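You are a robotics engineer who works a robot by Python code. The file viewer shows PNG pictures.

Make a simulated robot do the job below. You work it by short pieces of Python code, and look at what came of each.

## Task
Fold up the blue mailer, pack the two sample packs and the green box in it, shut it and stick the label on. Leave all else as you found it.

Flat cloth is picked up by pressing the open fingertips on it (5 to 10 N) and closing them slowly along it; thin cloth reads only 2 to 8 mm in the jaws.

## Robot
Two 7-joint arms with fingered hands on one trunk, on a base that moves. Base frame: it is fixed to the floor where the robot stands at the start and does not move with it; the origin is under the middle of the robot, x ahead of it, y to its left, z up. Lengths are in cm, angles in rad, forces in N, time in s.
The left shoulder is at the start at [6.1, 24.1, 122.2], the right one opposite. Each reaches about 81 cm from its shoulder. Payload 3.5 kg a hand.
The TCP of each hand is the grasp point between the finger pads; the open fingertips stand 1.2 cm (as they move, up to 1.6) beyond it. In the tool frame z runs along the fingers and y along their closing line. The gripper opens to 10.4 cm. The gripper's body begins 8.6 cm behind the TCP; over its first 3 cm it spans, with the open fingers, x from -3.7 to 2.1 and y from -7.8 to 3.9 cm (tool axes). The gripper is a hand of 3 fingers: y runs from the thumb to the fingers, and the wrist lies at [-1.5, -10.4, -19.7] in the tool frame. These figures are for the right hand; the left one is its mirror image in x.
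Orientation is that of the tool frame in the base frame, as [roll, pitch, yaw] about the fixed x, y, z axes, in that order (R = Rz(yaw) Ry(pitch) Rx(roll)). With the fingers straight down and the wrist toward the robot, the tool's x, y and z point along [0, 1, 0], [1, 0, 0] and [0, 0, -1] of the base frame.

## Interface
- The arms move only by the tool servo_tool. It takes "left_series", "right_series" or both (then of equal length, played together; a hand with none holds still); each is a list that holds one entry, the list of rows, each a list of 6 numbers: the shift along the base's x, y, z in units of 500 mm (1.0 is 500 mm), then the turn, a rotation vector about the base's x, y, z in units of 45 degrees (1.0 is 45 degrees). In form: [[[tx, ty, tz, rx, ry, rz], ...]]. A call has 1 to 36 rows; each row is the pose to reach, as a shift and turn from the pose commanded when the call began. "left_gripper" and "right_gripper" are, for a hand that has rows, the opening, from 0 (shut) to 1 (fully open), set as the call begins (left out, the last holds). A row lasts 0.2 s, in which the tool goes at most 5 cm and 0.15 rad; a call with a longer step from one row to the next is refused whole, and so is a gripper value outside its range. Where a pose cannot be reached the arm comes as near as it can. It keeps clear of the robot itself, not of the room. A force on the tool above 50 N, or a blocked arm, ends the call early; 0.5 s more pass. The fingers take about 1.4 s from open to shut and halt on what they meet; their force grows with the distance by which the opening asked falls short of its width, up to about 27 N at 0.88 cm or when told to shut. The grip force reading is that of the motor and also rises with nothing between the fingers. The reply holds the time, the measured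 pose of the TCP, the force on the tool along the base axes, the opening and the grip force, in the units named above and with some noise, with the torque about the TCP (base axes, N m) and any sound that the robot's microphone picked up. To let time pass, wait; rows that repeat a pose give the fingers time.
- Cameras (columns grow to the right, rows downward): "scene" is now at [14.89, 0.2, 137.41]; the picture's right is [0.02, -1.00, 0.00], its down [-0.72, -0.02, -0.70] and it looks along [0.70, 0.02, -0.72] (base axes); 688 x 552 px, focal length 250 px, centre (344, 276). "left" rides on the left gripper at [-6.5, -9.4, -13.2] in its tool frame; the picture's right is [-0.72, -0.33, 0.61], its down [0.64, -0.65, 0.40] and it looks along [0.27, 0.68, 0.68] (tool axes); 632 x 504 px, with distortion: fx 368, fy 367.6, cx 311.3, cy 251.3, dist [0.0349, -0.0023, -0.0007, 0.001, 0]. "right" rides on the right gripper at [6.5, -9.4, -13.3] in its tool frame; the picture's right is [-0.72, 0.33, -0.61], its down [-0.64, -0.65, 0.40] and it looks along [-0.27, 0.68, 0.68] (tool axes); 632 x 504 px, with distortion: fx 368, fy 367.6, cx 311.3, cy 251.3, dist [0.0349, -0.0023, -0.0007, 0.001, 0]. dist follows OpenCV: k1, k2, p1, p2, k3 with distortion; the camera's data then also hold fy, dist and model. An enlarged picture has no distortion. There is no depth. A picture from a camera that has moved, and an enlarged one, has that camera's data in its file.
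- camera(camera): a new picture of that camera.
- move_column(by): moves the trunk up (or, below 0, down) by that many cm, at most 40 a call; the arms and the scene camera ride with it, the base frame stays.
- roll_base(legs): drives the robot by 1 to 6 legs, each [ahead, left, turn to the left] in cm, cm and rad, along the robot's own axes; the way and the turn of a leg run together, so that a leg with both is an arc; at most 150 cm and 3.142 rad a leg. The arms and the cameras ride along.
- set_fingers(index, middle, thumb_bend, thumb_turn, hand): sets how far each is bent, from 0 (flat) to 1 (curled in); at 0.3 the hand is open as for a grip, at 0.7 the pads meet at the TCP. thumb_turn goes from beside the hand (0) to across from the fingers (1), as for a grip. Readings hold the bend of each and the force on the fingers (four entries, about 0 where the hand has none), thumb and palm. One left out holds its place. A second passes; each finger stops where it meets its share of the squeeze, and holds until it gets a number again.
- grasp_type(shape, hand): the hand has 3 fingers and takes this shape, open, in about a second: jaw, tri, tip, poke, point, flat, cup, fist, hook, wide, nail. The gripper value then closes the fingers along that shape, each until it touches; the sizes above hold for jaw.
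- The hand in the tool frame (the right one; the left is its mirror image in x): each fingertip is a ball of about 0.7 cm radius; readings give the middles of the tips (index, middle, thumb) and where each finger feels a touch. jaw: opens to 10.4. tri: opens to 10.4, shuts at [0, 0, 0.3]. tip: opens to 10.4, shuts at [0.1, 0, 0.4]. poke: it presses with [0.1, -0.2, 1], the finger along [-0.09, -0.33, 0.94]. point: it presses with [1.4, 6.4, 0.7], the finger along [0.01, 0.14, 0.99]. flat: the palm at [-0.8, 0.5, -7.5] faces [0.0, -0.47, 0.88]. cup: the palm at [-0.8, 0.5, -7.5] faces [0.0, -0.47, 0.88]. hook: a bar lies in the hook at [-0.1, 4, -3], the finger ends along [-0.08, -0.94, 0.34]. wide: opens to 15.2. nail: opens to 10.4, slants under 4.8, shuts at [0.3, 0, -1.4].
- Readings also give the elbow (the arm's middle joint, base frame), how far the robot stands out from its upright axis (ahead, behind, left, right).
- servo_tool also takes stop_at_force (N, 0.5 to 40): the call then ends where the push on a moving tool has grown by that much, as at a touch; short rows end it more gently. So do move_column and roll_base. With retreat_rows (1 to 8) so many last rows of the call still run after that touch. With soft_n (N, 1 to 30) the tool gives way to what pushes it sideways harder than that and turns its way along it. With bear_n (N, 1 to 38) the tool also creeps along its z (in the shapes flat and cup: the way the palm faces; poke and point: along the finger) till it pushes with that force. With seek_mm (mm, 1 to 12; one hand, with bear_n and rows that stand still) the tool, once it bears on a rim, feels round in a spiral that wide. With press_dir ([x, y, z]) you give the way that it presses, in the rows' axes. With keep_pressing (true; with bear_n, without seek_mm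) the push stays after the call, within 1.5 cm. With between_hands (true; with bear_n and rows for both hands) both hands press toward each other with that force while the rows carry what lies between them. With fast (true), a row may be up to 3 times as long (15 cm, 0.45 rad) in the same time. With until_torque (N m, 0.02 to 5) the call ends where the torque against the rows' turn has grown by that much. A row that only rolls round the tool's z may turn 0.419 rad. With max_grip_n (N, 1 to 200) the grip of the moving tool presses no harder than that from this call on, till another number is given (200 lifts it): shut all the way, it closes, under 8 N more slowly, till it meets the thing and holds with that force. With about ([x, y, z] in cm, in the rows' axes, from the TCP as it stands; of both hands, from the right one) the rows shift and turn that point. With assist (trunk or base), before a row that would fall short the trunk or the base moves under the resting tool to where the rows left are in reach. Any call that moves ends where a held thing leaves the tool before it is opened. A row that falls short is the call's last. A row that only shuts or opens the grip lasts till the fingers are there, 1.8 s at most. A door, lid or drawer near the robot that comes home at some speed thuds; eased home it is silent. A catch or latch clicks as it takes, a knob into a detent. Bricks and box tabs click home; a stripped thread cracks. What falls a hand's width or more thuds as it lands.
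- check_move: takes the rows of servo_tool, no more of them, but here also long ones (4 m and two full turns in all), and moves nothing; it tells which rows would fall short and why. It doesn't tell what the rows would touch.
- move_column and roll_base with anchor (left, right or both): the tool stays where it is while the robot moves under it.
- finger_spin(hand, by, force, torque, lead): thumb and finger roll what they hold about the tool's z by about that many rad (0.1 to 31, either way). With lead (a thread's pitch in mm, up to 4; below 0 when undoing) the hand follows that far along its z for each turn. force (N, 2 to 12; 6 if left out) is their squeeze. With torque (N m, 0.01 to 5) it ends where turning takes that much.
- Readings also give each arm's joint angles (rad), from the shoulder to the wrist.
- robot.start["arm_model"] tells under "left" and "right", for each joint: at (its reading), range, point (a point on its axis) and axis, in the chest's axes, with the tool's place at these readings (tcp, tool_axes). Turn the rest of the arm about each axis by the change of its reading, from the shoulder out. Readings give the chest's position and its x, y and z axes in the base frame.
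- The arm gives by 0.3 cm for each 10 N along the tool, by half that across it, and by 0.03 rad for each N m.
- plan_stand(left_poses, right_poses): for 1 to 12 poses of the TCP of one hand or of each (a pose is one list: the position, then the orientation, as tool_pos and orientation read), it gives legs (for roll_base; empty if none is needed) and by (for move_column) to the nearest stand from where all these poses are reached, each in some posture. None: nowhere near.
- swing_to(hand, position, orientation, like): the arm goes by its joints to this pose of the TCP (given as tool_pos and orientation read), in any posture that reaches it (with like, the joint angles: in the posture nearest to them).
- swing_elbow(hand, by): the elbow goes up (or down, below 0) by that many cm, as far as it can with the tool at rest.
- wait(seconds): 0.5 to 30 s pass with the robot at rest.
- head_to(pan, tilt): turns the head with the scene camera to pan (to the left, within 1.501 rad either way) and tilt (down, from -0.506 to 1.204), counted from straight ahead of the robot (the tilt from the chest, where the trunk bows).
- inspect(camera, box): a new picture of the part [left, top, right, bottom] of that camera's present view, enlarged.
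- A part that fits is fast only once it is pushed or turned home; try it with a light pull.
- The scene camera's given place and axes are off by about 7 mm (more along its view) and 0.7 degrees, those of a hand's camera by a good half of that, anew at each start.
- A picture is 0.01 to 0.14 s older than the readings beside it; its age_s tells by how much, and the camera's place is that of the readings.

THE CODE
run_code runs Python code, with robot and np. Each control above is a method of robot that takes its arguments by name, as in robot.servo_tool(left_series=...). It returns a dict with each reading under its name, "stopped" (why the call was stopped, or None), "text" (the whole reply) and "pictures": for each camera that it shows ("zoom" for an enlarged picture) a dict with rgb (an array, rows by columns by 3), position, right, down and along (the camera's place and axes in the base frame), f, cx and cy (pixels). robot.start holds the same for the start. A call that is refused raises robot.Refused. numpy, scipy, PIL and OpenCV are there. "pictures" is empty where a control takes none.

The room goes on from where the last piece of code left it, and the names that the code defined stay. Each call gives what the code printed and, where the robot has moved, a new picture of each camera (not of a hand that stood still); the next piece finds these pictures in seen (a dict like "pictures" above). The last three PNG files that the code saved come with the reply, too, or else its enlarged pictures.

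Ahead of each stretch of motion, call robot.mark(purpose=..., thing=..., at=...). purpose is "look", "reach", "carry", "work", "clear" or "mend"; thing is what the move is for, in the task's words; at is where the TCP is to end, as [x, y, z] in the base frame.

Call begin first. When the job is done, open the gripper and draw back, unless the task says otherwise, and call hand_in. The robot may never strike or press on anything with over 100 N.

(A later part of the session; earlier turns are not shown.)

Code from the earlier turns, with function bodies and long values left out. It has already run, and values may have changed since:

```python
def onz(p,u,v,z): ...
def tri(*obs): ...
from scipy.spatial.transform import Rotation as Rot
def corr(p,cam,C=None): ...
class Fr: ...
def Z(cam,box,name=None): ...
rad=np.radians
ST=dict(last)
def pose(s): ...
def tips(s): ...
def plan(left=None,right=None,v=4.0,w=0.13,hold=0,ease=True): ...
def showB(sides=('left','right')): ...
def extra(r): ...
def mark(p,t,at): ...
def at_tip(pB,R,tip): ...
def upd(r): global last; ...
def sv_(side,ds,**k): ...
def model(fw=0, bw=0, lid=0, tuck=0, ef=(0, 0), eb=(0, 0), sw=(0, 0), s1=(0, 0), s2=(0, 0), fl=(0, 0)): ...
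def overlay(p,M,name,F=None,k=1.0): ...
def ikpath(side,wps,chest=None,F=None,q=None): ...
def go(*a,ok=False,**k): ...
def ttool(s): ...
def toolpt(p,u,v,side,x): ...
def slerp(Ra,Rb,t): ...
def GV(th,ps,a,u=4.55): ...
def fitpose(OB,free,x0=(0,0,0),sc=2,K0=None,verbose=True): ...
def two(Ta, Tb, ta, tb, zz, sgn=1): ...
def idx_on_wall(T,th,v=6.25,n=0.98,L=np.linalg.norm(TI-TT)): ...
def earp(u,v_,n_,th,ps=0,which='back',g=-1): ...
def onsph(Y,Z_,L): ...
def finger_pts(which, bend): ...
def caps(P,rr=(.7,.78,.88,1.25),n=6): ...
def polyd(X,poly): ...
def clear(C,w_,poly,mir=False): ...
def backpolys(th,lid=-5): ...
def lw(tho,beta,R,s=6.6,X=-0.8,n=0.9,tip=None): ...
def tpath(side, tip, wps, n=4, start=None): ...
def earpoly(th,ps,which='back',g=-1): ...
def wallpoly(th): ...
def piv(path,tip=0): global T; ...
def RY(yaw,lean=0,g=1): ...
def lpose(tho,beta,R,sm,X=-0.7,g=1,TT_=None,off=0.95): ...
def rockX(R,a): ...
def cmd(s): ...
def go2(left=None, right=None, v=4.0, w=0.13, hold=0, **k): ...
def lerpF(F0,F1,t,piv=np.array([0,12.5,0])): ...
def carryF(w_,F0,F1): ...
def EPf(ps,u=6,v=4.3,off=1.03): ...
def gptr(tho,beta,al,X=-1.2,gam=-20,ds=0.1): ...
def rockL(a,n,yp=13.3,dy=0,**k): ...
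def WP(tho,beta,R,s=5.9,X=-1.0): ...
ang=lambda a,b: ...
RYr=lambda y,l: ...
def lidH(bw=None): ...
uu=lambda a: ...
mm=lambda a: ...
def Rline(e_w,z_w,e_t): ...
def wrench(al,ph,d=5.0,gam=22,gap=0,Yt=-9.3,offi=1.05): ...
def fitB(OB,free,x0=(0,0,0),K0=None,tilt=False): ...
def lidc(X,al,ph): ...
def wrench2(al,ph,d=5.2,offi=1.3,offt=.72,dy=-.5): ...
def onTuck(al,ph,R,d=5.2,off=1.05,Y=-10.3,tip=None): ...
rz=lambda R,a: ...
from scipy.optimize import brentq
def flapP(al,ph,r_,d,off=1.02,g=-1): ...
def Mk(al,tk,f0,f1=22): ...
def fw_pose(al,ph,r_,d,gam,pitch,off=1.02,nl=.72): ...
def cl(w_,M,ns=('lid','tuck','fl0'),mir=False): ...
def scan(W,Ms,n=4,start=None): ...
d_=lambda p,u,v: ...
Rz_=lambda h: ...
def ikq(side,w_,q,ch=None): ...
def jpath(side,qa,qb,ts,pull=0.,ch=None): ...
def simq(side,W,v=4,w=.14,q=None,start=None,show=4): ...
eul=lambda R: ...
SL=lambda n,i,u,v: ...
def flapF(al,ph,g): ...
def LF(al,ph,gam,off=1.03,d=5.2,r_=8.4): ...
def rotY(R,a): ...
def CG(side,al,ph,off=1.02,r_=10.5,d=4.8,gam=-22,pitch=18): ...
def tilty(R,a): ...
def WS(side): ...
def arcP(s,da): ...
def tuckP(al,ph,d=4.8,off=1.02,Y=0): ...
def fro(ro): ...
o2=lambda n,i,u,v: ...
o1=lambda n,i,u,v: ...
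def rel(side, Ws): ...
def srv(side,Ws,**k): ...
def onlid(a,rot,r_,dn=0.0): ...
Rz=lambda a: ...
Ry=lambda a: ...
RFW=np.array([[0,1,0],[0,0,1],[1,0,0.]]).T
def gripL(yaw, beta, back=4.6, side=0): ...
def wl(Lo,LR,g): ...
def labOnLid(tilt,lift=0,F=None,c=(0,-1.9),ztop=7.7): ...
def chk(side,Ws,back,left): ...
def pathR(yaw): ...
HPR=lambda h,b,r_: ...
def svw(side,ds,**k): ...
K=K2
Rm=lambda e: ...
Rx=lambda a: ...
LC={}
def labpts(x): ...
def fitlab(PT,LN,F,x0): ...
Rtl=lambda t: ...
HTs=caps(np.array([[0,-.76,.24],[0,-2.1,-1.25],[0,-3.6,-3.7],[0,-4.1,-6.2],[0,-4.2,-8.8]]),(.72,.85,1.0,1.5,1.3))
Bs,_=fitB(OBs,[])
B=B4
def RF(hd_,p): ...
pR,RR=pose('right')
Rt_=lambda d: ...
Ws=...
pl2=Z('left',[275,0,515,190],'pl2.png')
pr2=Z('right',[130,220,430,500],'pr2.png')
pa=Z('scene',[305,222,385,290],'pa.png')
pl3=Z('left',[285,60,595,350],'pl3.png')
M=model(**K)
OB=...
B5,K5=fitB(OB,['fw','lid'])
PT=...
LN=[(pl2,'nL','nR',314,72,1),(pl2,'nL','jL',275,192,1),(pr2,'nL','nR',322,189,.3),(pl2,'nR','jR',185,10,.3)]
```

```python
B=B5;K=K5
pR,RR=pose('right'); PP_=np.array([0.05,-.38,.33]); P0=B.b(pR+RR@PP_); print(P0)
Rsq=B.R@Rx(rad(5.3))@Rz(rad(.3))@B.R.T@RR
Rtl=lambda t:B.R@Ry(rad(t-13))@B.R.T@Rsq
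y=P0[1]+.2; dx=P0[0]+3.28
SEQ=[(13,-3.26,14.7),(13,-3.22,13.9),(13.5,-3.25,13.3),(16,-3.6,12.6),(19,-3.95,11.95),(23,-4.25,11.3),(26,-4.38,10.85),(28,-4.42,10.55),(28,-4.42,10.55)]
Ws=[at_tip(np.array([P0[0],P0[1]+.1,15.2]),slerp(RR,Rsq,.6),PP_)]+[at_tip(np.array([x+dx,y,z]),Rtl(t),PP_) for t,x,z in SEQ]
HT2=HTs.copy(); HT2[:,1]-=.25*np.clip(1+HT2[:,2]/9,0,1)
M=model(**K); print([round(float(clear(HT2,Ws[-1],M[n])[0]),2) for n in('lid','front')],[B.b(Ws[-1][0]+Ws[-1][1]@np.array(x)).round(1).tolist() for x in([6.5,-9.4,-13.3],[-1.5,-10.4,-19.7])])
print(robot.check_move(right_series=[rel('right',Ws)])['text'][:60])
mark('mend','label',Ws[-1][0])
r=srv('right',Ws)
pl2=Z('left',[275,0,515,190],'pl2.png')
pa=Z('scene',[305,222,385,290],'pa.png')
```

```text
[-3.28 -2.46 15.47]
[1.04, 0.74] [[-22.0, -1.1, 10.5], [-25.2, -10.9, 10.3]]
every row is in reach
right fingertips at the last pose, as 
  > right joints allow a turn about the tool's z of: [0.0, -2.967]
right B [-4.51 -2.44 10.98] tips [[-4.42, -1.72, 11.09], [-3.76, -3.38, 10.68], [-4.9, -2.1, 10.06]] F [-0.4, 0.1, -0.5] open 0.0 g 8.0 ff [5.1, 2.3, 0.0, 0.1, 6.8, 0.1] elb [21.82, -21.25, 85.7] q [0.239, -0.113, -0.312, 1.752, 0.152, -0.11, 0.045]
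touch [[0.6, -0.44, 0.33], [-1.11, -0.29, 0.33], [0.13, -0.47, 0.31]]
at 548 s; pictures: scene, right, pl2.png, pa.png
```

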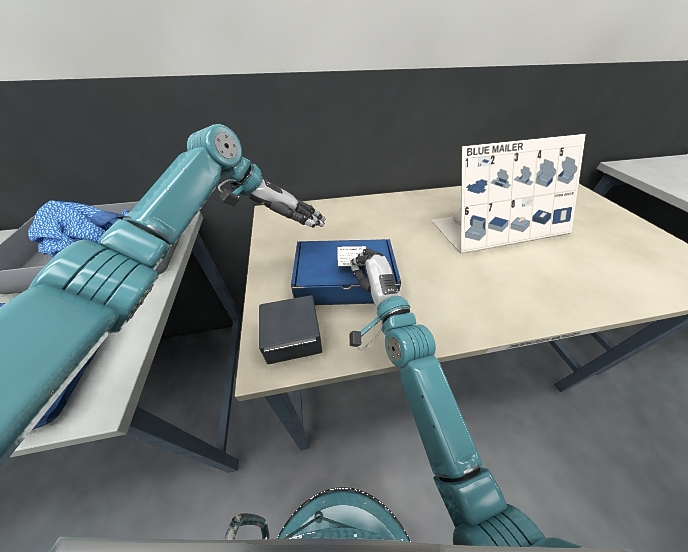

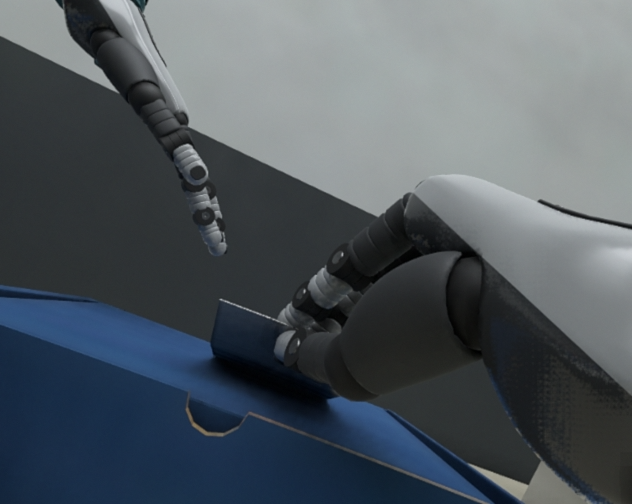

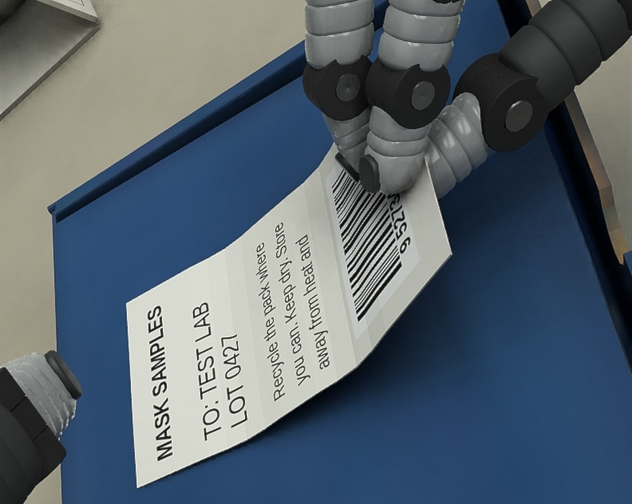

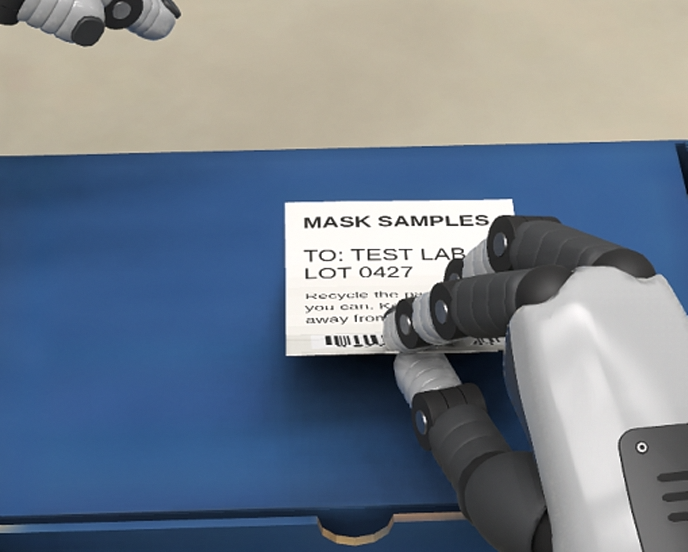

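```python
zt=B.o[2]+7.9
for nm,p,u,v in[('fL',pl2,137,488),('fR',pl2,126,303),('back',pl2,63,500),('back',pl2,56,300)]: print(nm,B.b(onz(p,u,v,zt)).round(2))
for nm,p,u,v in[('fL s',pa,285,202),('fR s',pa,513,198),('back',pa,285,149),('back',pa,513,144),('lidR',pa,674,141)]: print(nm,Bs.b(onz(p,u,v,zt)).round(2))
TL=ttool('left'); print(TL)
def RFlev(hd_,p,k=1.0):
    R=RF(hd_,p); ax=B.R@[np.cos(rad(hd_)),np.sin(rad(hd_)),0]
    f=lambda a:(Rot.from_rotvec(ax*a).as_matrix()@R@(TL[0]-TL[1]))[2]
    a=brentq(f,-.6,.6); return Rot.from_rotvec(ax*a*k).as_matrix()@R
for hd_,p,k in[(-65,34,0),(-75,32,0),(-75,32,1),(-80,30,1)]:
    R=RFlev(hd_,p,k); w_=at_tip(np.array([4.7,-1.9,8.62]),R,TL[1]); T=B.b(w_[0]+TL@R.T)
    print(hd_,p,k,T.round(1).tolist(),'thumb to right index %.1f'%np.linalg.norm(T[2]-B.b(tips('right'))[0])); ikpath('left',[w_])
```

```text
fL [5.03 1.91 7.9 ]
fR [ 4.94 -5.52  7.9 ]
back [7.78 1.14 7.9 ]
back [ 7.81 -7.46  7.9 ]
fL s [5.19 1.76 7.9 ]
fR s [ 5.12 -5.77  7.9 ]
back [8.  1.7 7.9]
back [ 7.99 -6.05  7.9 ]
lidR [  7.96 -11.54   7.9 ]
[[-1.04  9.44 -2.08]
 [ 1.1  10.61 -2.09]
 [-4.01  5.7  -4.66]]
-65 34 0 [[2.3, -1.7, 8.7], [4.7, -1.9, 8.6], [-1.9, 0.1, 11.7]] thumb to right index 3.2
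tcp [-0.8  7.4  7.6] err 0.0 0 q [ 1.26  0.21 -0.78  1.05  1.08 -1.37 -0.53] elb [-27.  29.  23.] wr [-3. 16. 28.] d 53
-75 32 0 [[2.3, -1.3, 8.7], [4.7, -1.9, 8.6], [-1.5, 1.3, 11.5]] thumb to right index 4.3
tcp [0.9 8.2 7.3] err 0.0 0 q [ 1.33  0.15 -0.75  0.79  1.19 -1.37 -0.87] elb [-26.  27.  25.] wr [-0. 17. 28.] d 56
-75 32 1 [[2.3, -1.3, 8.6], [4.7, -1.9, 8.6], [-1.5, 1.3, 11.3]] thumb to right index 4.2
tcp [0.9 8.2 7.2] err 0.0 0 q [ 1.31  0.17 -0.76  0.86  1.17 -1.35 -0.85] elb [-26.  28.  24.] wr [-1. 17. 28.] d 55
-80 30 1 [[2.4, -1.1, 8.6], [4.7, -1.9, 8.6], [-1.2, 2.0, 11.3]] thumb to right index 4.9
tcp [1.8 8.4 6.9] err 0.0 0 q [ 1.38  0.1  -0.72  0.62  1.23 -1.36 -1.08] elb [-26.  26.  26.] wr [ 1. 18. 27.] d 57
at 548 s; pictures: none, as the robot has not moved
```

```python
RFl=RFlev(-71,33,1)
Wl=[at_tip(np.array([5.2,0.5,12.0]),RFl,TL[1]),at_tip(np.array([4.25,-1.9,9.3]),RFl,TL[1])]
print(B.b(Wl[-1][0]+TL@RFl.T).round(1)); t=robot.check_move(**plan(Wl,None))['text']; print(t[:60]); assert t.startswith('every')
mark('reach','far end of the label',Wl[-1][0]-[0,0,.8])
r=go(left=Wl,v=2)
mark('work','press the label on',pose('left')[0]-[0,0,.9])
r=sv_('left',[[0,0,-.35],[0,0,-.7],[0,0,-.95],[0,0,-1.1],[0,0,-1.1],[0,0,-1.1]],bear_n=16,press_dir=[0,0,-1],keep_pressing=True); showB(['right'])
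pa=Z('scene',[305,222,385,290],'pa.png')
pl2=Z('left',[240,100,520,330],'pl2.png')
```

```text
[[ 1.8 -1.5  9.3]
 [ 4.2 -1.9  9.3]
 [-2.2  0.8 12.1]]
every row is in reach
left fingertips at the last pose, as n
  > left joints allow a turn about the tool's z of: [0.349, -2.443]
left B [-0.49  7.7   8.09] tips [[1.62, -1.72, 9.25], [4.02, -2.12, 9.25], [-2.46, 0.56, 12.02]] F [-0.4, -0.5, -0.4] open 0.02 g 0.1 ff [0.0, 0.0, 0.0, 0.1, 0.0, 0.1] elb [42.2, 27.81, 103.49] q [1.274, 0.209, -0.773, 1.044, 1.101, -1.377, -0.661]
  > left joints allow a turn about the tool's z of: [0.349, -2.443]
left B [-0.35  7.58  6.12] tips [[1.6, -2.03, 8.41], [4.22, -2.39, 8.19], [-2.44, 0.65, 10.36]] F [-2.9, 3.6, 13.1] open 9.57 g 0.2 ff [0.1, 12.0, 0.0, 0.0, 0.1, 0.1] elb [41.21, 28.43, 101.77] q [1.218, 0.22, -0.752, 1.044, 1.114, -1.306, -0.71]
touch [None, [1.11, 10.98, -1.88], None]
right B [-4.55 -2.39 11.  ] tips [[-4.46, -1.67, 11.11], [-3.79, -3.33, 10.71], [-4.93, -2.06, 10.08]] F [1.6, 0.4, -1.5] open 0.0 g 7.7 ff [4.4, 2.7, 0.1, 0.0, 6.8, 0.0] elb [21.82, -21.25, 85.7] q [0.241, -0.112, -0.312, 1.749, 0.15, -0.106, 0.045]
at 551 s; pictures: scene, left, pa.png, pl2.png
```

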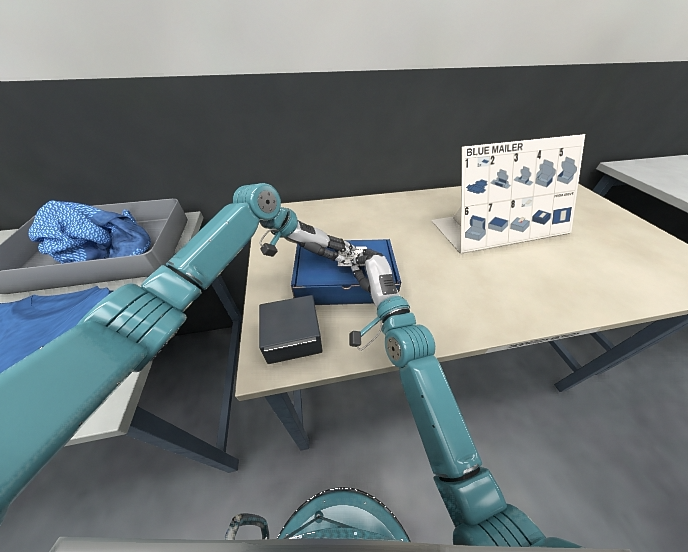

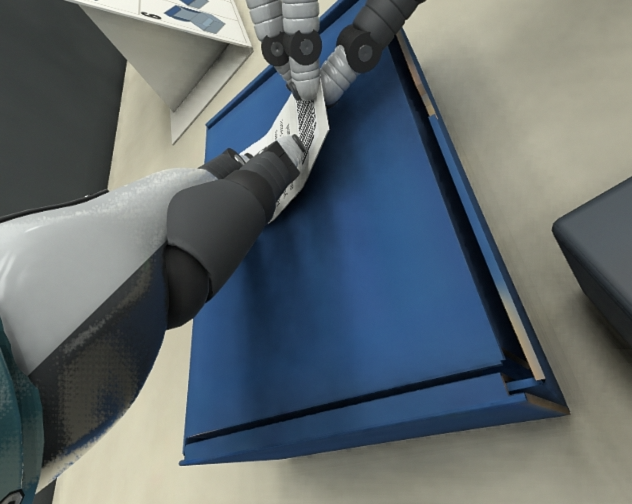

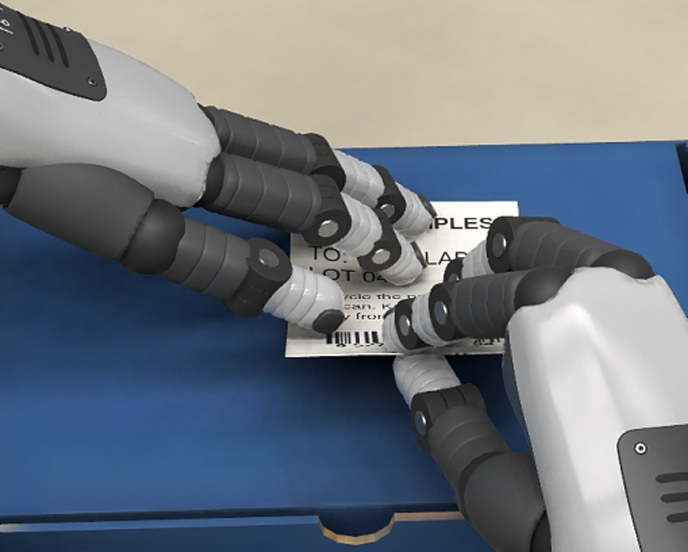

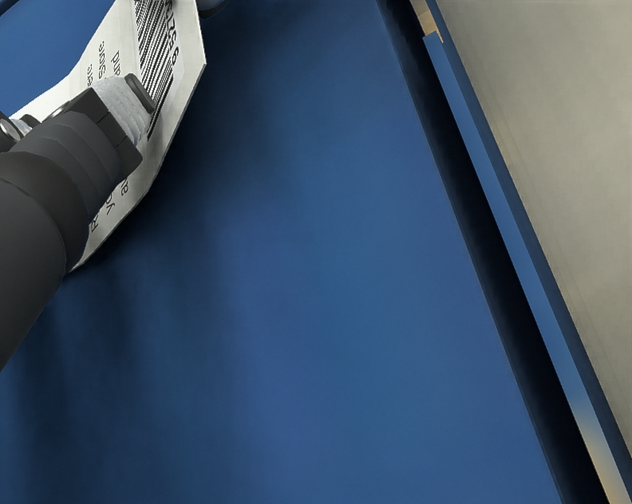

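```python
pR,RR=pose('right')
mark('clear','label',pR+B.R@[-2,0,.4])
r=sv_('right',[[.1,0,.15],[.2,0,.35],[.25,0,.45],[.25,0,.45],[.25,0,.45]],right_gripper=0.08)
if ST['right_opening']>0.9:
    r=sv_('right',[[-.3*i,0,-.02*i] for i in range(1,8)],stop_at_force=8)
showB(['left'])
pa=Z('scene',[305,222,385,290],'pa.png')
pr2=Z('right',[170,260,370,440],'pr2.png')
```

```text
> right joints allow a turn about the tool's z of: [0.0, -2.967]
right B [-4.31 -2.46 11.49] tips [[-3.54, -1.91, 12.62], [-2.95, -3.45, 12.11], [-4.85, -2.16, 9.79]] F [0.2, 0.7, 0.5] open 1.37 g 0.0 ff [0.0, 0.1, 0.1, 0.0, 0.7, 0.0] elb [22.23, -21.49, 85.61] q [0.258, -0.098, -0.323, 1.749, 0.021, -0.119, 0.194]
touch [None, None, [-0.04, -1.04, 0.4]]
STOPPED stopped in row 6 (right hand): the force on the tool changed by as much as was asked; the commanded pose now lies on the row's line, as far along as the tool got
  > right joints allow a turn about the tool's z of: [0.0, -2.967]
  > stopped in row 6 (right hand): the force on the tool changed by as much as was asked; the commanded pose now lies on the row's line, as far along as the tool got
right B [-5.59 -2.55 11.25] tips [[-4.82, -1.99, 12.38], [-4.22, -3.54, 11.88], [-6.07, -2.24, 9.83]] F [-0.2, 0.1, 0.0] open 1.37 g 0.0 ff [0.0, 0.0, 0.0, 0.0, 0.1, 0.0] elb [21.42, -22.25, 85.14] q [0.23, -0.075, -0.346, 1.782, -0.162, -0.119, 0.387]
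touch None
left B [-0.24  7.35  6.2 ] tips [[1.73, -2.23, 8.42], [3.94, -2.55, 8.07], [-2.43, 0.5, 10.52]] F [-4.2, 0.9, 16.8] open 0.0 g 0.0 ff [0.1, 17.3, 0.1, 0.1, 0.1, 0.1] elb [41.02, 28.21, 101.8] q [1.213, 0.222, -0.747, 1.047, 1.122, -1.293, -0.724]
at 555 s; pictures: scene, right, left, pa.png, pr2.png
```

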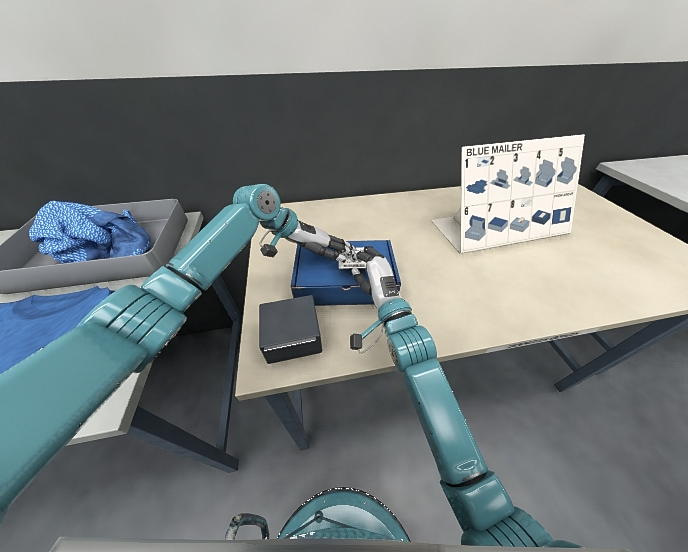

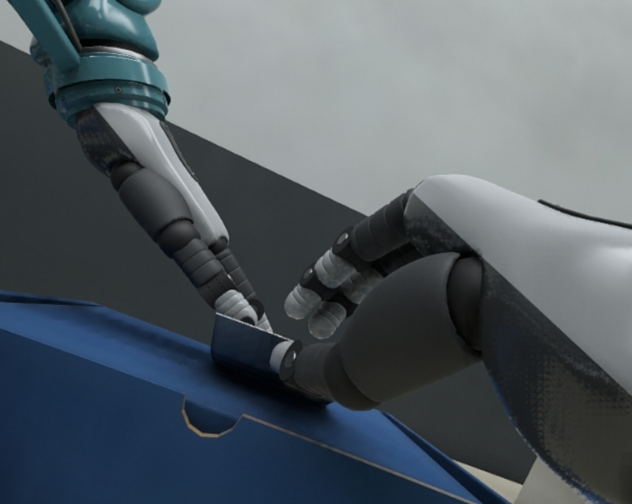

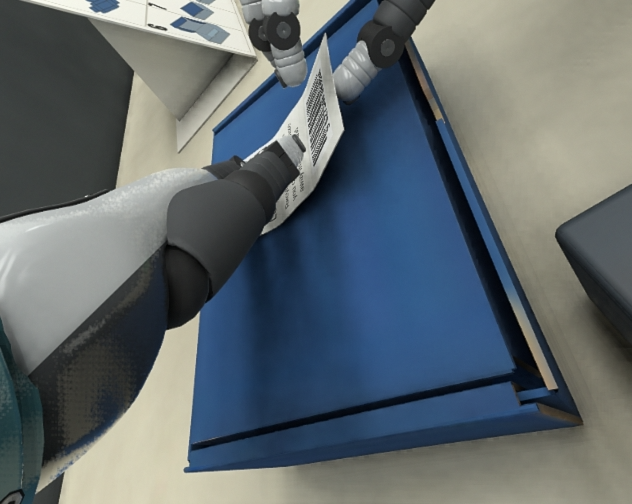

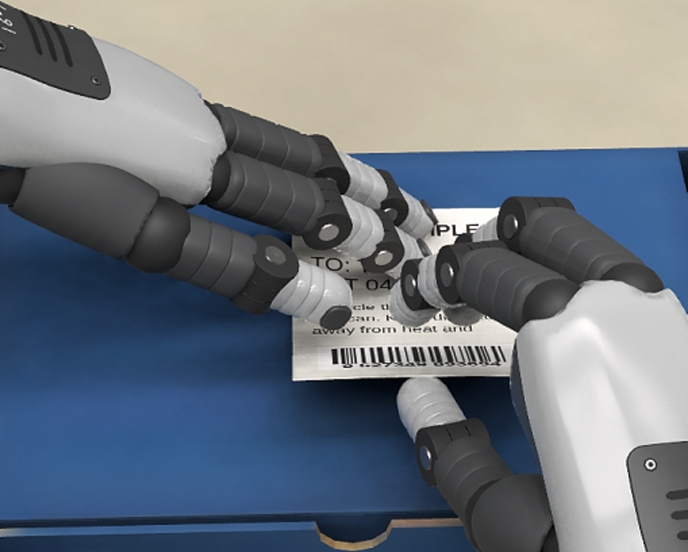

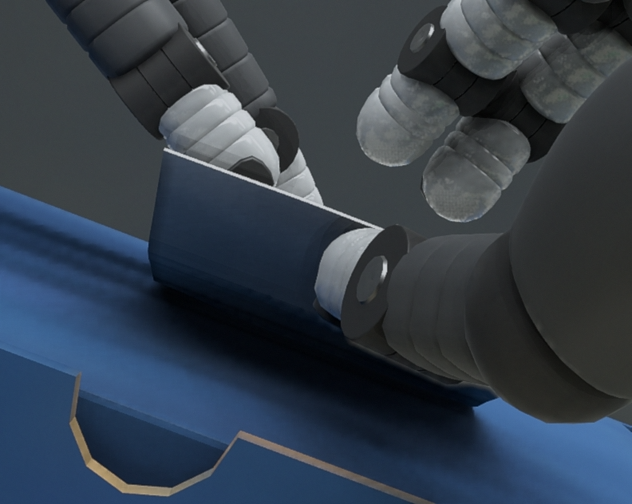

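```python
pR,RR=pose('right')
mark('clear','label',pR+B.R@[-2.5,-.3,.3])
r=sv_('right',[[-.5*i,-.05*i,.05*i] for i in range(1,6)],stop_at_force=6); showB(['left'])
pa=Z('scene',[305,222,385,290],'pa.png')
pr2=Z('right',[170,260,370,440],'pr2.png')
```

```text
> right joints allow a turn about the tool's z of: [0.0, -2.793]
right B [-7.92 -2.76 11.73] tips [[-7.14, -2.2, 12.86], [-6.55, -3.75, 12.35], [-8.41, -2.51, 10.42]] F [-0.1, -0.8, 0.0] open 1.21 g 0.1 ff [0.1, 0.0, 0.0, 0.1, 0.1, 0.0] elb [19.35, -23.11, 85.09] q [0.162, -0.04, -0.377, 1.885, -0.314, -0.152, 0.541]
touch None
left B [-0.27  7.3   6.22] tips [[1.65, -2.28, 8.48], [4.11, -2.45, 8.08], [-2.49, 0.48, 10.57]] F [-4.2, -0.6, 16.8] open 0.0 g 0.1 ff [0.1, 17.3, 0.0, 0.0, 0.0, 0.1] elb [41.38, 28.44, 102.01] q [1.213, 0.22, -0.747, 1.049, 1.124, -1.293, -0.726]
at 557 s; pictures: scene, right, pa.png, pr2.png
```

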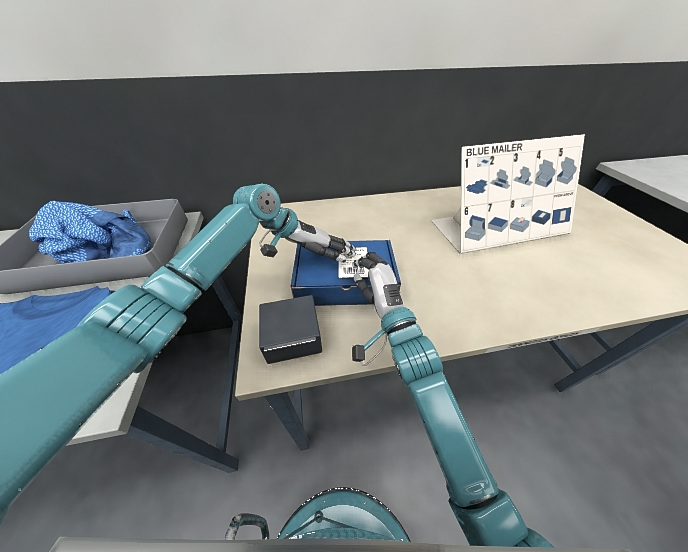

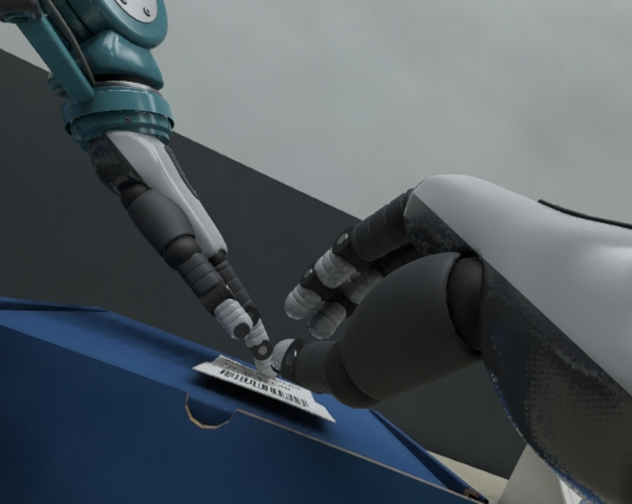

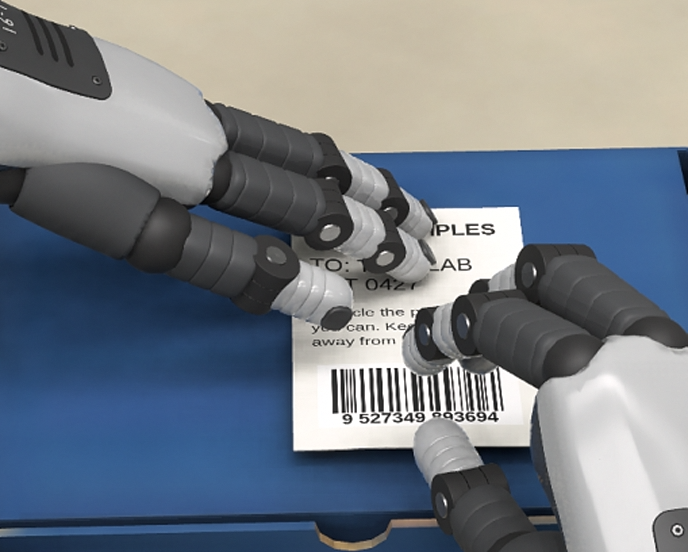

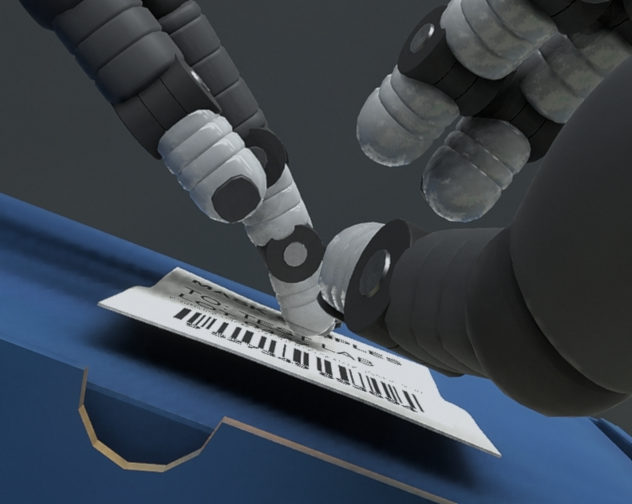

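```python
o=B.w([-.33,.05,0]); B=Fr(o[0],o[1],B.h,B.o[2])
pR,RR=pose('right'); TR=ttool('right')
Rh2=B.R@Rz(rad(22))@Ry(rad(58))@RFW
Wr=[at_tip(np.array([-8.0,-6.0,11.3]),slerp(RR,Rh2,.45),TR[2]),at_tip(np.array([-5.6,-9.2,10.4]),slerp(RR,Rh2,.9),TR[2]),at_tip(np.array([-5.2,-9.6,9.2]),Rh2,TR[2])]
print(B.b(Wr[-1][0]+TR@Rh2.T).round(1)); ikpath('right',Wr)
t=robot.check_move(**plan(None,Wr))['text']; print(t[:100]); assert t.startswith('every')
mark('reach','hold the mailer by its lid',Wr[-1][0]-[0,0,.8])
r=go(right=Wr,v=2)
mark('work','hold the mailer by its lid',pose('right')[0]-[0,0,.8])
r=sv_('right',[[0,0,-.35],[0,0,-.7],[0,0,-.95],[0,0,-1.1],[0,0,-1.1],[0,0,-1.1]],bear_n=15,press_dir=[0,0,-1],keep_pressing=True); showB(['left'])
pa=Z('scene',[305,222,395,298],'pa.png')
```

```text
[[-3.2 -8.2 10.6]
 [-2.6 -9.8 10.5]
 [-5.2 -9.6  9.2]]
tcp [-7.3 -6.  12.5] err 0.0 0 q [ 0.34  0.23 -0.46  2.05 -0.05 -0.61  0.46] elb [-49. -28.   6.] wr [-27. -15.  17.] d 35
tcp [-4.7 -8.9 11.4] err 0.0 0 q [ 0.58  0.37 -0.51  1.97  0.24 -0.88  0.34] elb [-44. -32.  10.] wr [-23. -18.  21.] d 37
tcp [-4.2 -9.2 10.2] err 0.0 0 q [ 0.61  0.38 -0.53  1.93  0.28 -0.91  0.31] elb [-43. -32.  10.] wr [-22. -18.  21.] d 38
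every row is in reach
right fingertips at the last pose, as now bent (base frame): [[68.9, -6.9, 90.
  > right joints allow a turn about the tool's z of: [1.222, -3.84]
right B [-4.35 -9.34 10.21] tips [[-3.36, -8.31, 10.6], [-2.67, -9.9, 10.53], [-5.31, -9.72, 9.25]] F [0.5, 0.3, -0.1] open 1.21 g 0.0 ff [0.0, 0.0, 0.0, 0.0, 0.0, 0.1] elb [33.11, -36.61, 91.81] q [0.665, 0.452, -0.623, 1.922, 0.274, -0.878, 0.419]
  > right joints allow a turn about the tool's z of: [1.047, -3.84]
right B [-4.2  -9.35  8.7 ] tips [[-3.22, -8.32, 9.11], [-2.52, -9.9, 9.04], [-4.78, -9.58, 8.19]] F [-0.2, -4.1, 18.5] open 1.09 g 0.1 ff [0.0, 0.0, 0.0, 0.0, 18.0, 0.0] elb [31.92, -36.67, 91.31] q [0.632, 0.45, -0.623, 1.899, 0.248, -0.815, 0.415]
touch [None, None, [0.24, -0.99, 1.04]]
left B [0.18 7.22 6.2 ] tips [[2.26, -2.35, 8.38], [4.72, -2.5, 8.04], [-1.93, 0.33, 10.49]] F [2.6, -2.0, 15.6] open 0.0 g 0.0 ff [0.1, 15.1, 0.0, 0.1, 0.1, 0.0] elb [41.56, 28.54, 101.9] q [1.215, 0.216, -0.75, 1.038, 1.112, -1.288, -0.714]
at 560 s; pictures: scene, right, pa.png
```

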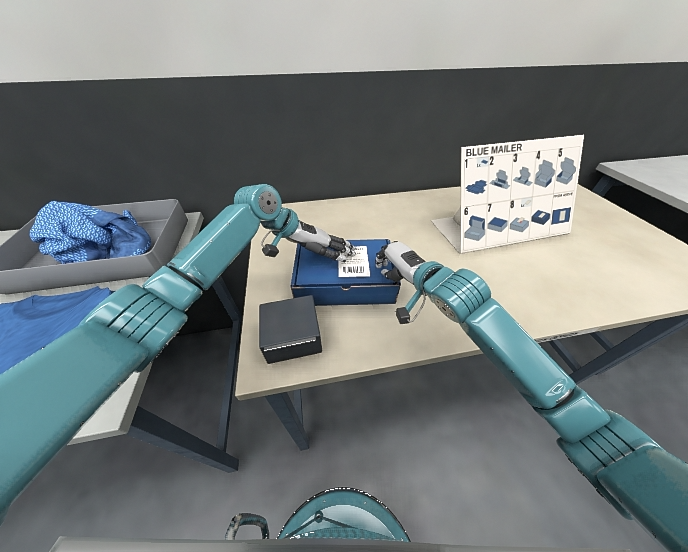

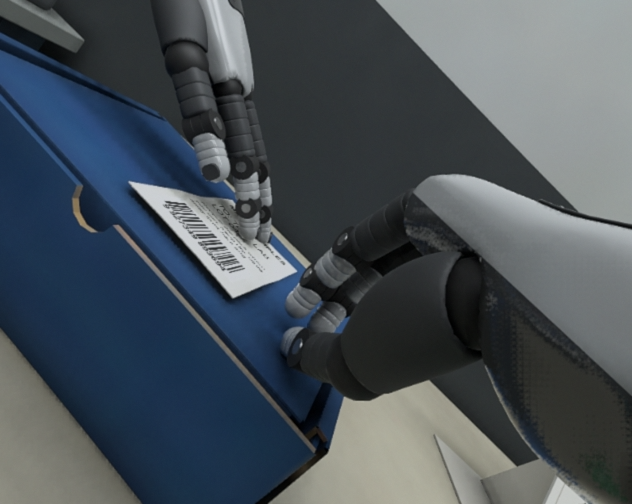

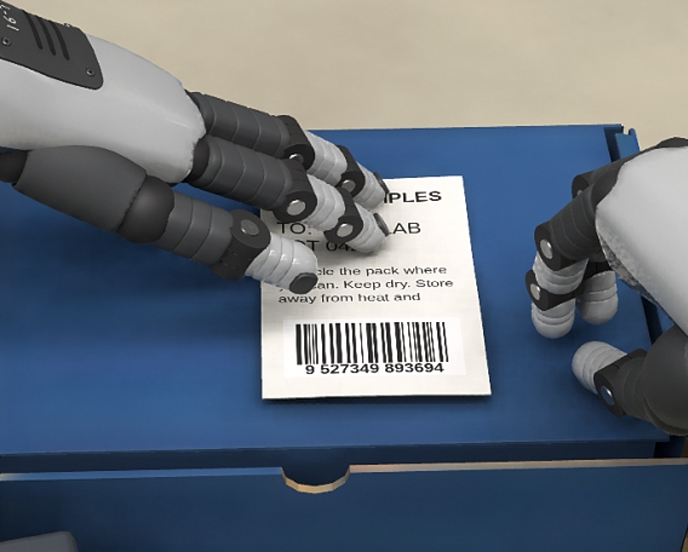

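```python
tm=B.b(tips('left'))[1]; dy=-1.95-tm[1]
S=[[0,0,.25],[0,dy*.3,.45]]+[[-(tm[0]+4.7)*t,dy*min(1,.3+t*3),.45-.3*t] for t in np.linspace(0,1,12)[1:]]
mark('work','smooth the label onto the lid',pose('left')[0]+B.R@S[-1])
r=sv_('left',S+[S[-1]],bear_n=8,press_dir=[0,0,-1],keep_pressing=True); showB(['right'])
pa=Z('scene',[305,222,395,298],'pa.png')
pr2=Z('right',[100,150,320,326],'pr2.png')
```

```text
> left joints allow a turn about the tool's z of: [1.571, -2.094]
left B [-9.38  8.04  6.52] tips [[-7.18, -1.57, 8.37], [-4.99, -1.62, 7.89], [-11.35, 1.01, 10.64]] F [1.7, 1.2, 6.2] open 0.0 g 0.0 ff [0.0, 7.0, 0.0, 0.1, 0.1, 0.0] elb [36.55, 33.42, 98.33] q [1.014, 0.403, -0.756, 1.627, 1.045, -1.414, -0.382]
touch [None, [0.91, 10.64, -1.38], None]
right B [-4.3  -9.21  9.35] tips [[-3.32, -8.17, 9.74], [-2.62, -9.76, 9.68], [-5.33, -9.64, 8.28]] F [-0.7, -1.4, 13.7] open 1.25 g 0.0 ff [0.0, 0.0, 0.0, 0.0, 14.4, 0.0] elb [32.51, -36.63, 91.58] q [0.646, 0.449, -0.621, 1.908, 0.262, -0.841, 0.415]
at 564 s; pictures: scene, right, left, pa.png, pr2.png
```

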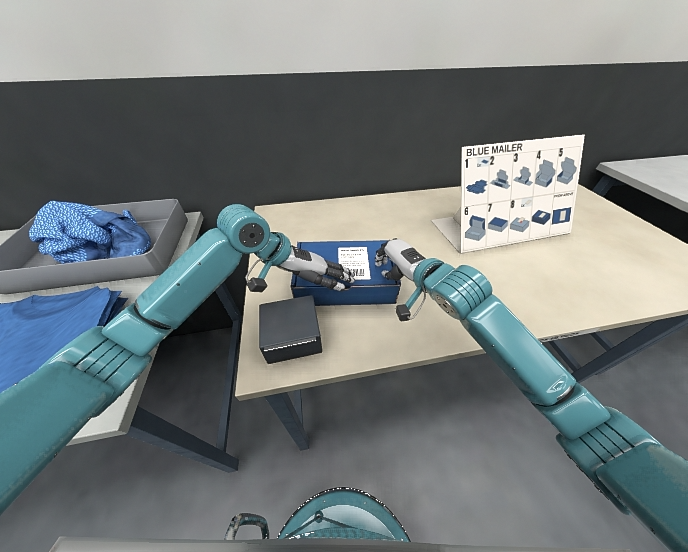

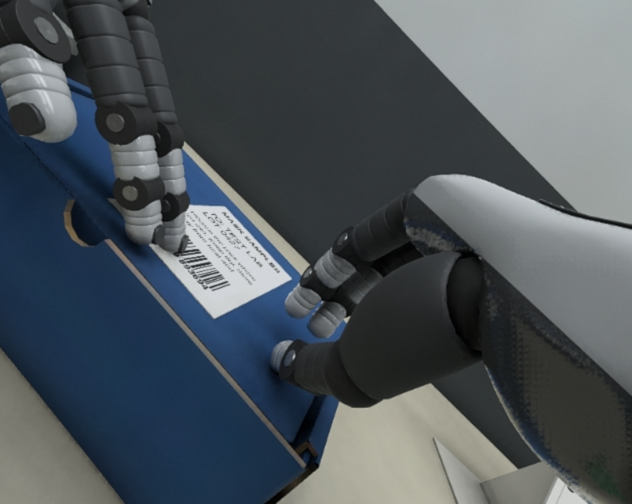

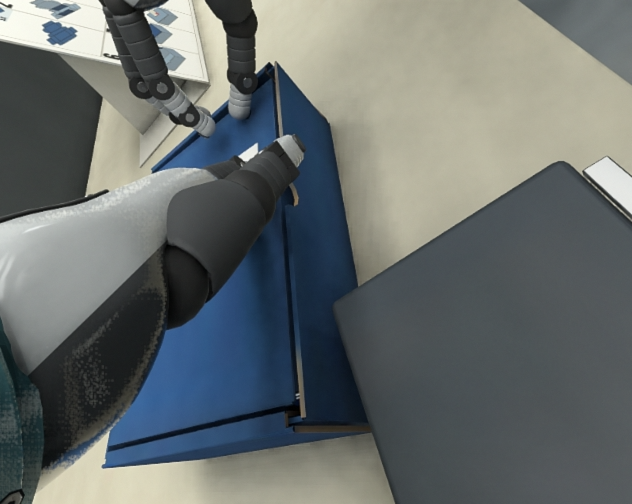

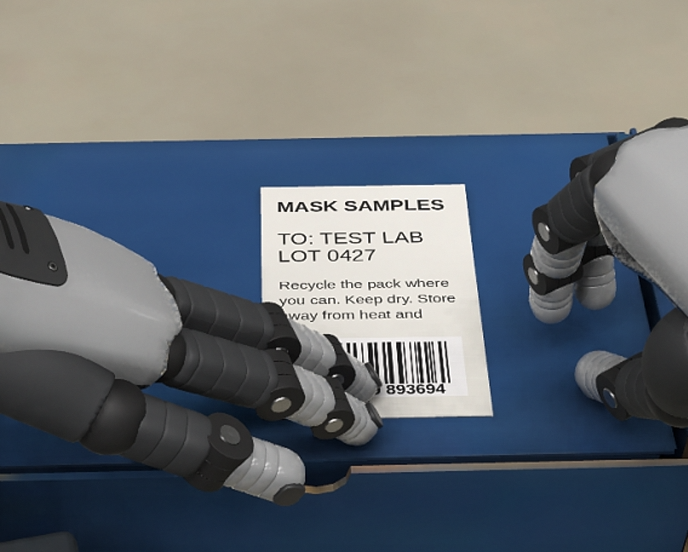

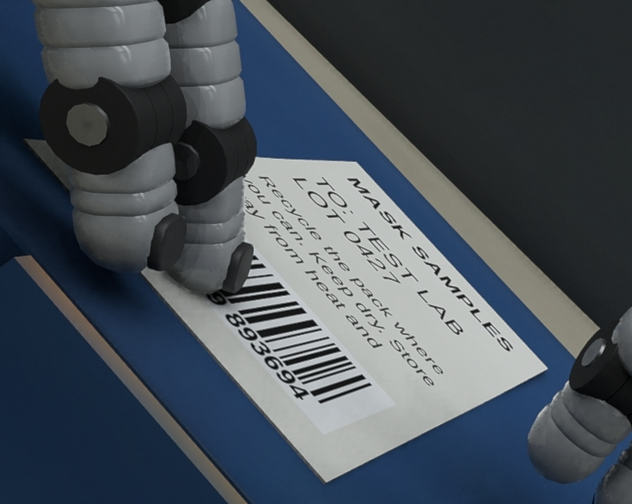

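```python
cs=np.array([B.b(onz(pa,u,v,B.o[2]+z)) for u,v,z in[(260,187,7.85),(466,184,7.85),(493,417,7.5)]]); print(cs.round(2))
tm=B.b(tips('left'))[1]; yc=(cs[0,1]+cs[1,1])/2
way=np.array([[tm[0],tm[1]],[-4.9,yc-1.8],[-4.3,yc-2.5],[0,yc-2.5],[3.8,yc-2.5],[4.4,yc-1.8],[4.4,yc+1.8],[3.8,yc+2.5],[0,yc+2.5],[-5.0,yc+2.5]])
c=np.r_[0,np.cumsum(np.linalg.norm(np.diff(way,axis=0),axis=1))]; s=np.linspace(0,c[-1],27)[1:]
XY=np.c_[np.interp(s,c,way[:,0]),np.interp(s,c,way[:,1])]
S=[[x-tm[0],y-tm[1],.03*(x-tm[0])] for x,y in XY]
mark('work','smooth the label onto the lid',pose('left')[0]+B.R@S[-1])
r=sv_('left',S+[S[-1]],bear_n=7,press_dir=[0,0,-1]); showB(['right'])
pa=Z('scene',[305,222,395,298],'pa.png')
pr2=Z('right',[100,150,320,326],'pr2.png')
```

```text
[[ 4.97  1.29  7.85]
 [ 4.9  -6.32  7.85]
 [-6.59 -6.12  7.5 ]]
  > left joints allow a turn about the tool's z of: [1.571, -2.094]
left B [-9.47  9.66  6.48] tips [[-7.24, 0.07, 8.37], [-5.06, -0.12, 7.88], [-11.42, 2.64, 10.62]] F [3.3, -0.9, 8.2] open 0.0 g 0.0 ff [0.1, 7.4, 0.1, 0.0, 0.1, 0.1] elb [36.31, 34.17, 97.42] q [0.99, 0.433, -0.721, 1.644, 1.058, -1.422, -0.408]
touch [None, [0.86, 10.58, -1.48], None]
right B [-4.18 -9.27  9.3 ] tips [[-3.2, -8.24, 9.7], [-2.5, -9.82, 9.64], [-5.09, -9.62, 8.38]] F [1.2, -0.7, 15.8] open 1.26 g 0.0 ff [0.1, 0.0, 0.0, 0.0, 15.7, 0.0] elb [32.53, -36.61, 91.32] q [0.642, 0.449, -0.621, 1.906, 0.258, -0.834, 0.415]
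at 569 s; pictures: scene, left, pa.png, pr2.png
```

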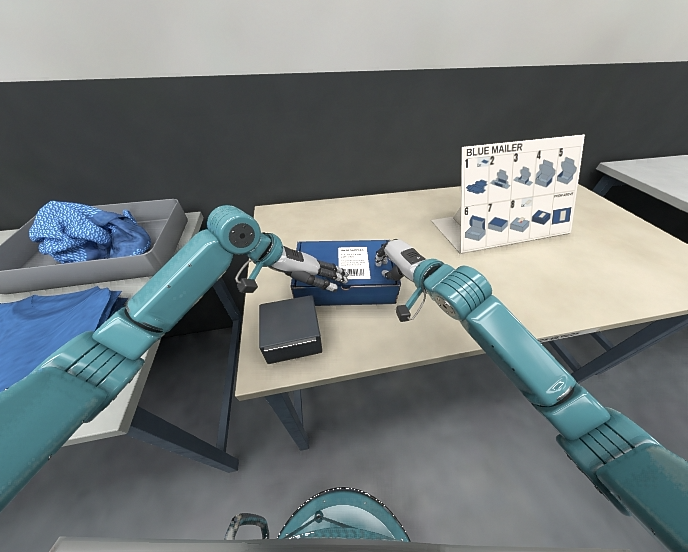

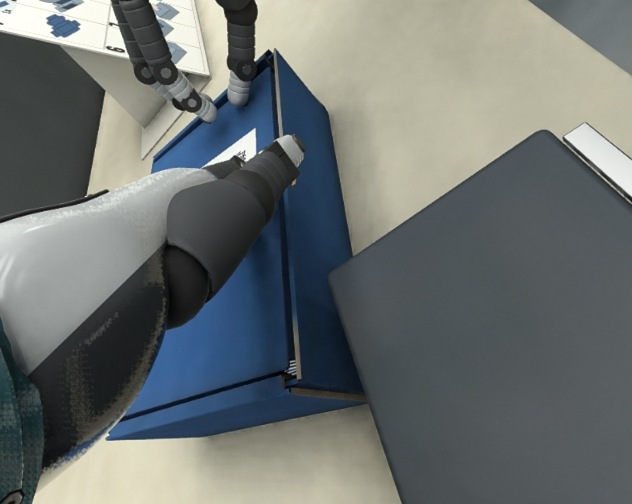

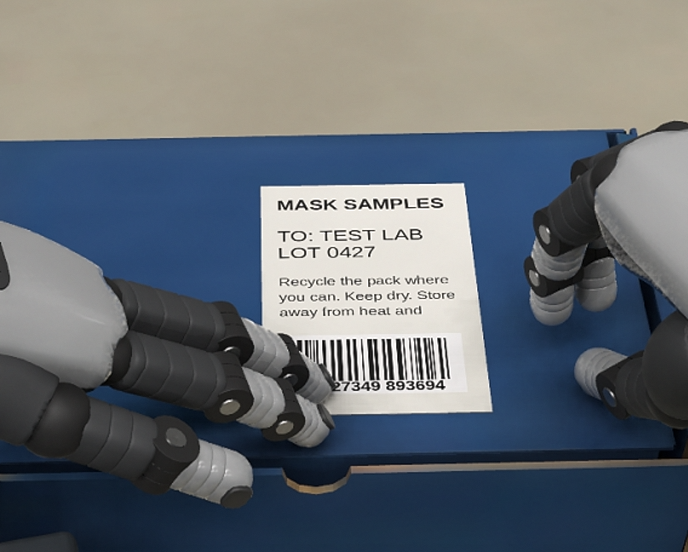

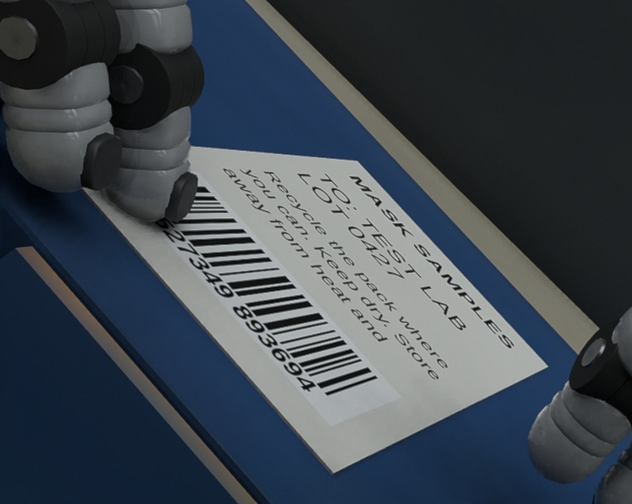

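```python
mark('clear','labelled mailer',pose('right')[0]+B.R@[-6,-8,13])
up=[[0,0,z/50,0,0,0] for z in(.6,1.4,2.6,4.0,5.0)]
r=upd(robot.servo_tool(left_series=[up],right_series=[up])); extra(r); showB()
pr2=Z('right',[100,170,340,362],'pr2.png')
pa=Z('scene',[280,222,410,322],'pa.png')
```

```text
> left joints allow a turn about the tool's z of: [1.571, -1.396]
  > right joints allow a turn about the tool's z of: [1.396, -3.84]
left B [-9.63  9.8  11.01] tips [[-7.51, 0.12, 12.55], [-5.26, -0.08, 11.97], [-11.61, 2.68, 14.96]] F [-0.8, 0.8, 0.5] open 0.0 g 0.0 ff [0.0, 0.1, 0.0, 0.0, 0.0, 0.0] elb [37.98, 33.87, 99.85] q [1.091, 0.419, -0.709, 1.665, 1.107, -1.548, -0.354]
right B [-4.18 -9.24 13.33] tips [[-3.19, -8.21, 13.72], [-2.5, -9.79, 13.65], [-5.14, -9.59, 12.37]] F [0.2, -0.7, 0.0] open 1.05 g 0.1 ff [0.0, 0.0, 0.1, 0.0, 0.0, 0.0] elb [34.16, -36.68, 92.69] q [0.721, 0.45, -0.604, 1.972, 0.318, -0.974, 0.417]
at 571 s; pictures: scene, right, left, pr2.png, pa.png
```

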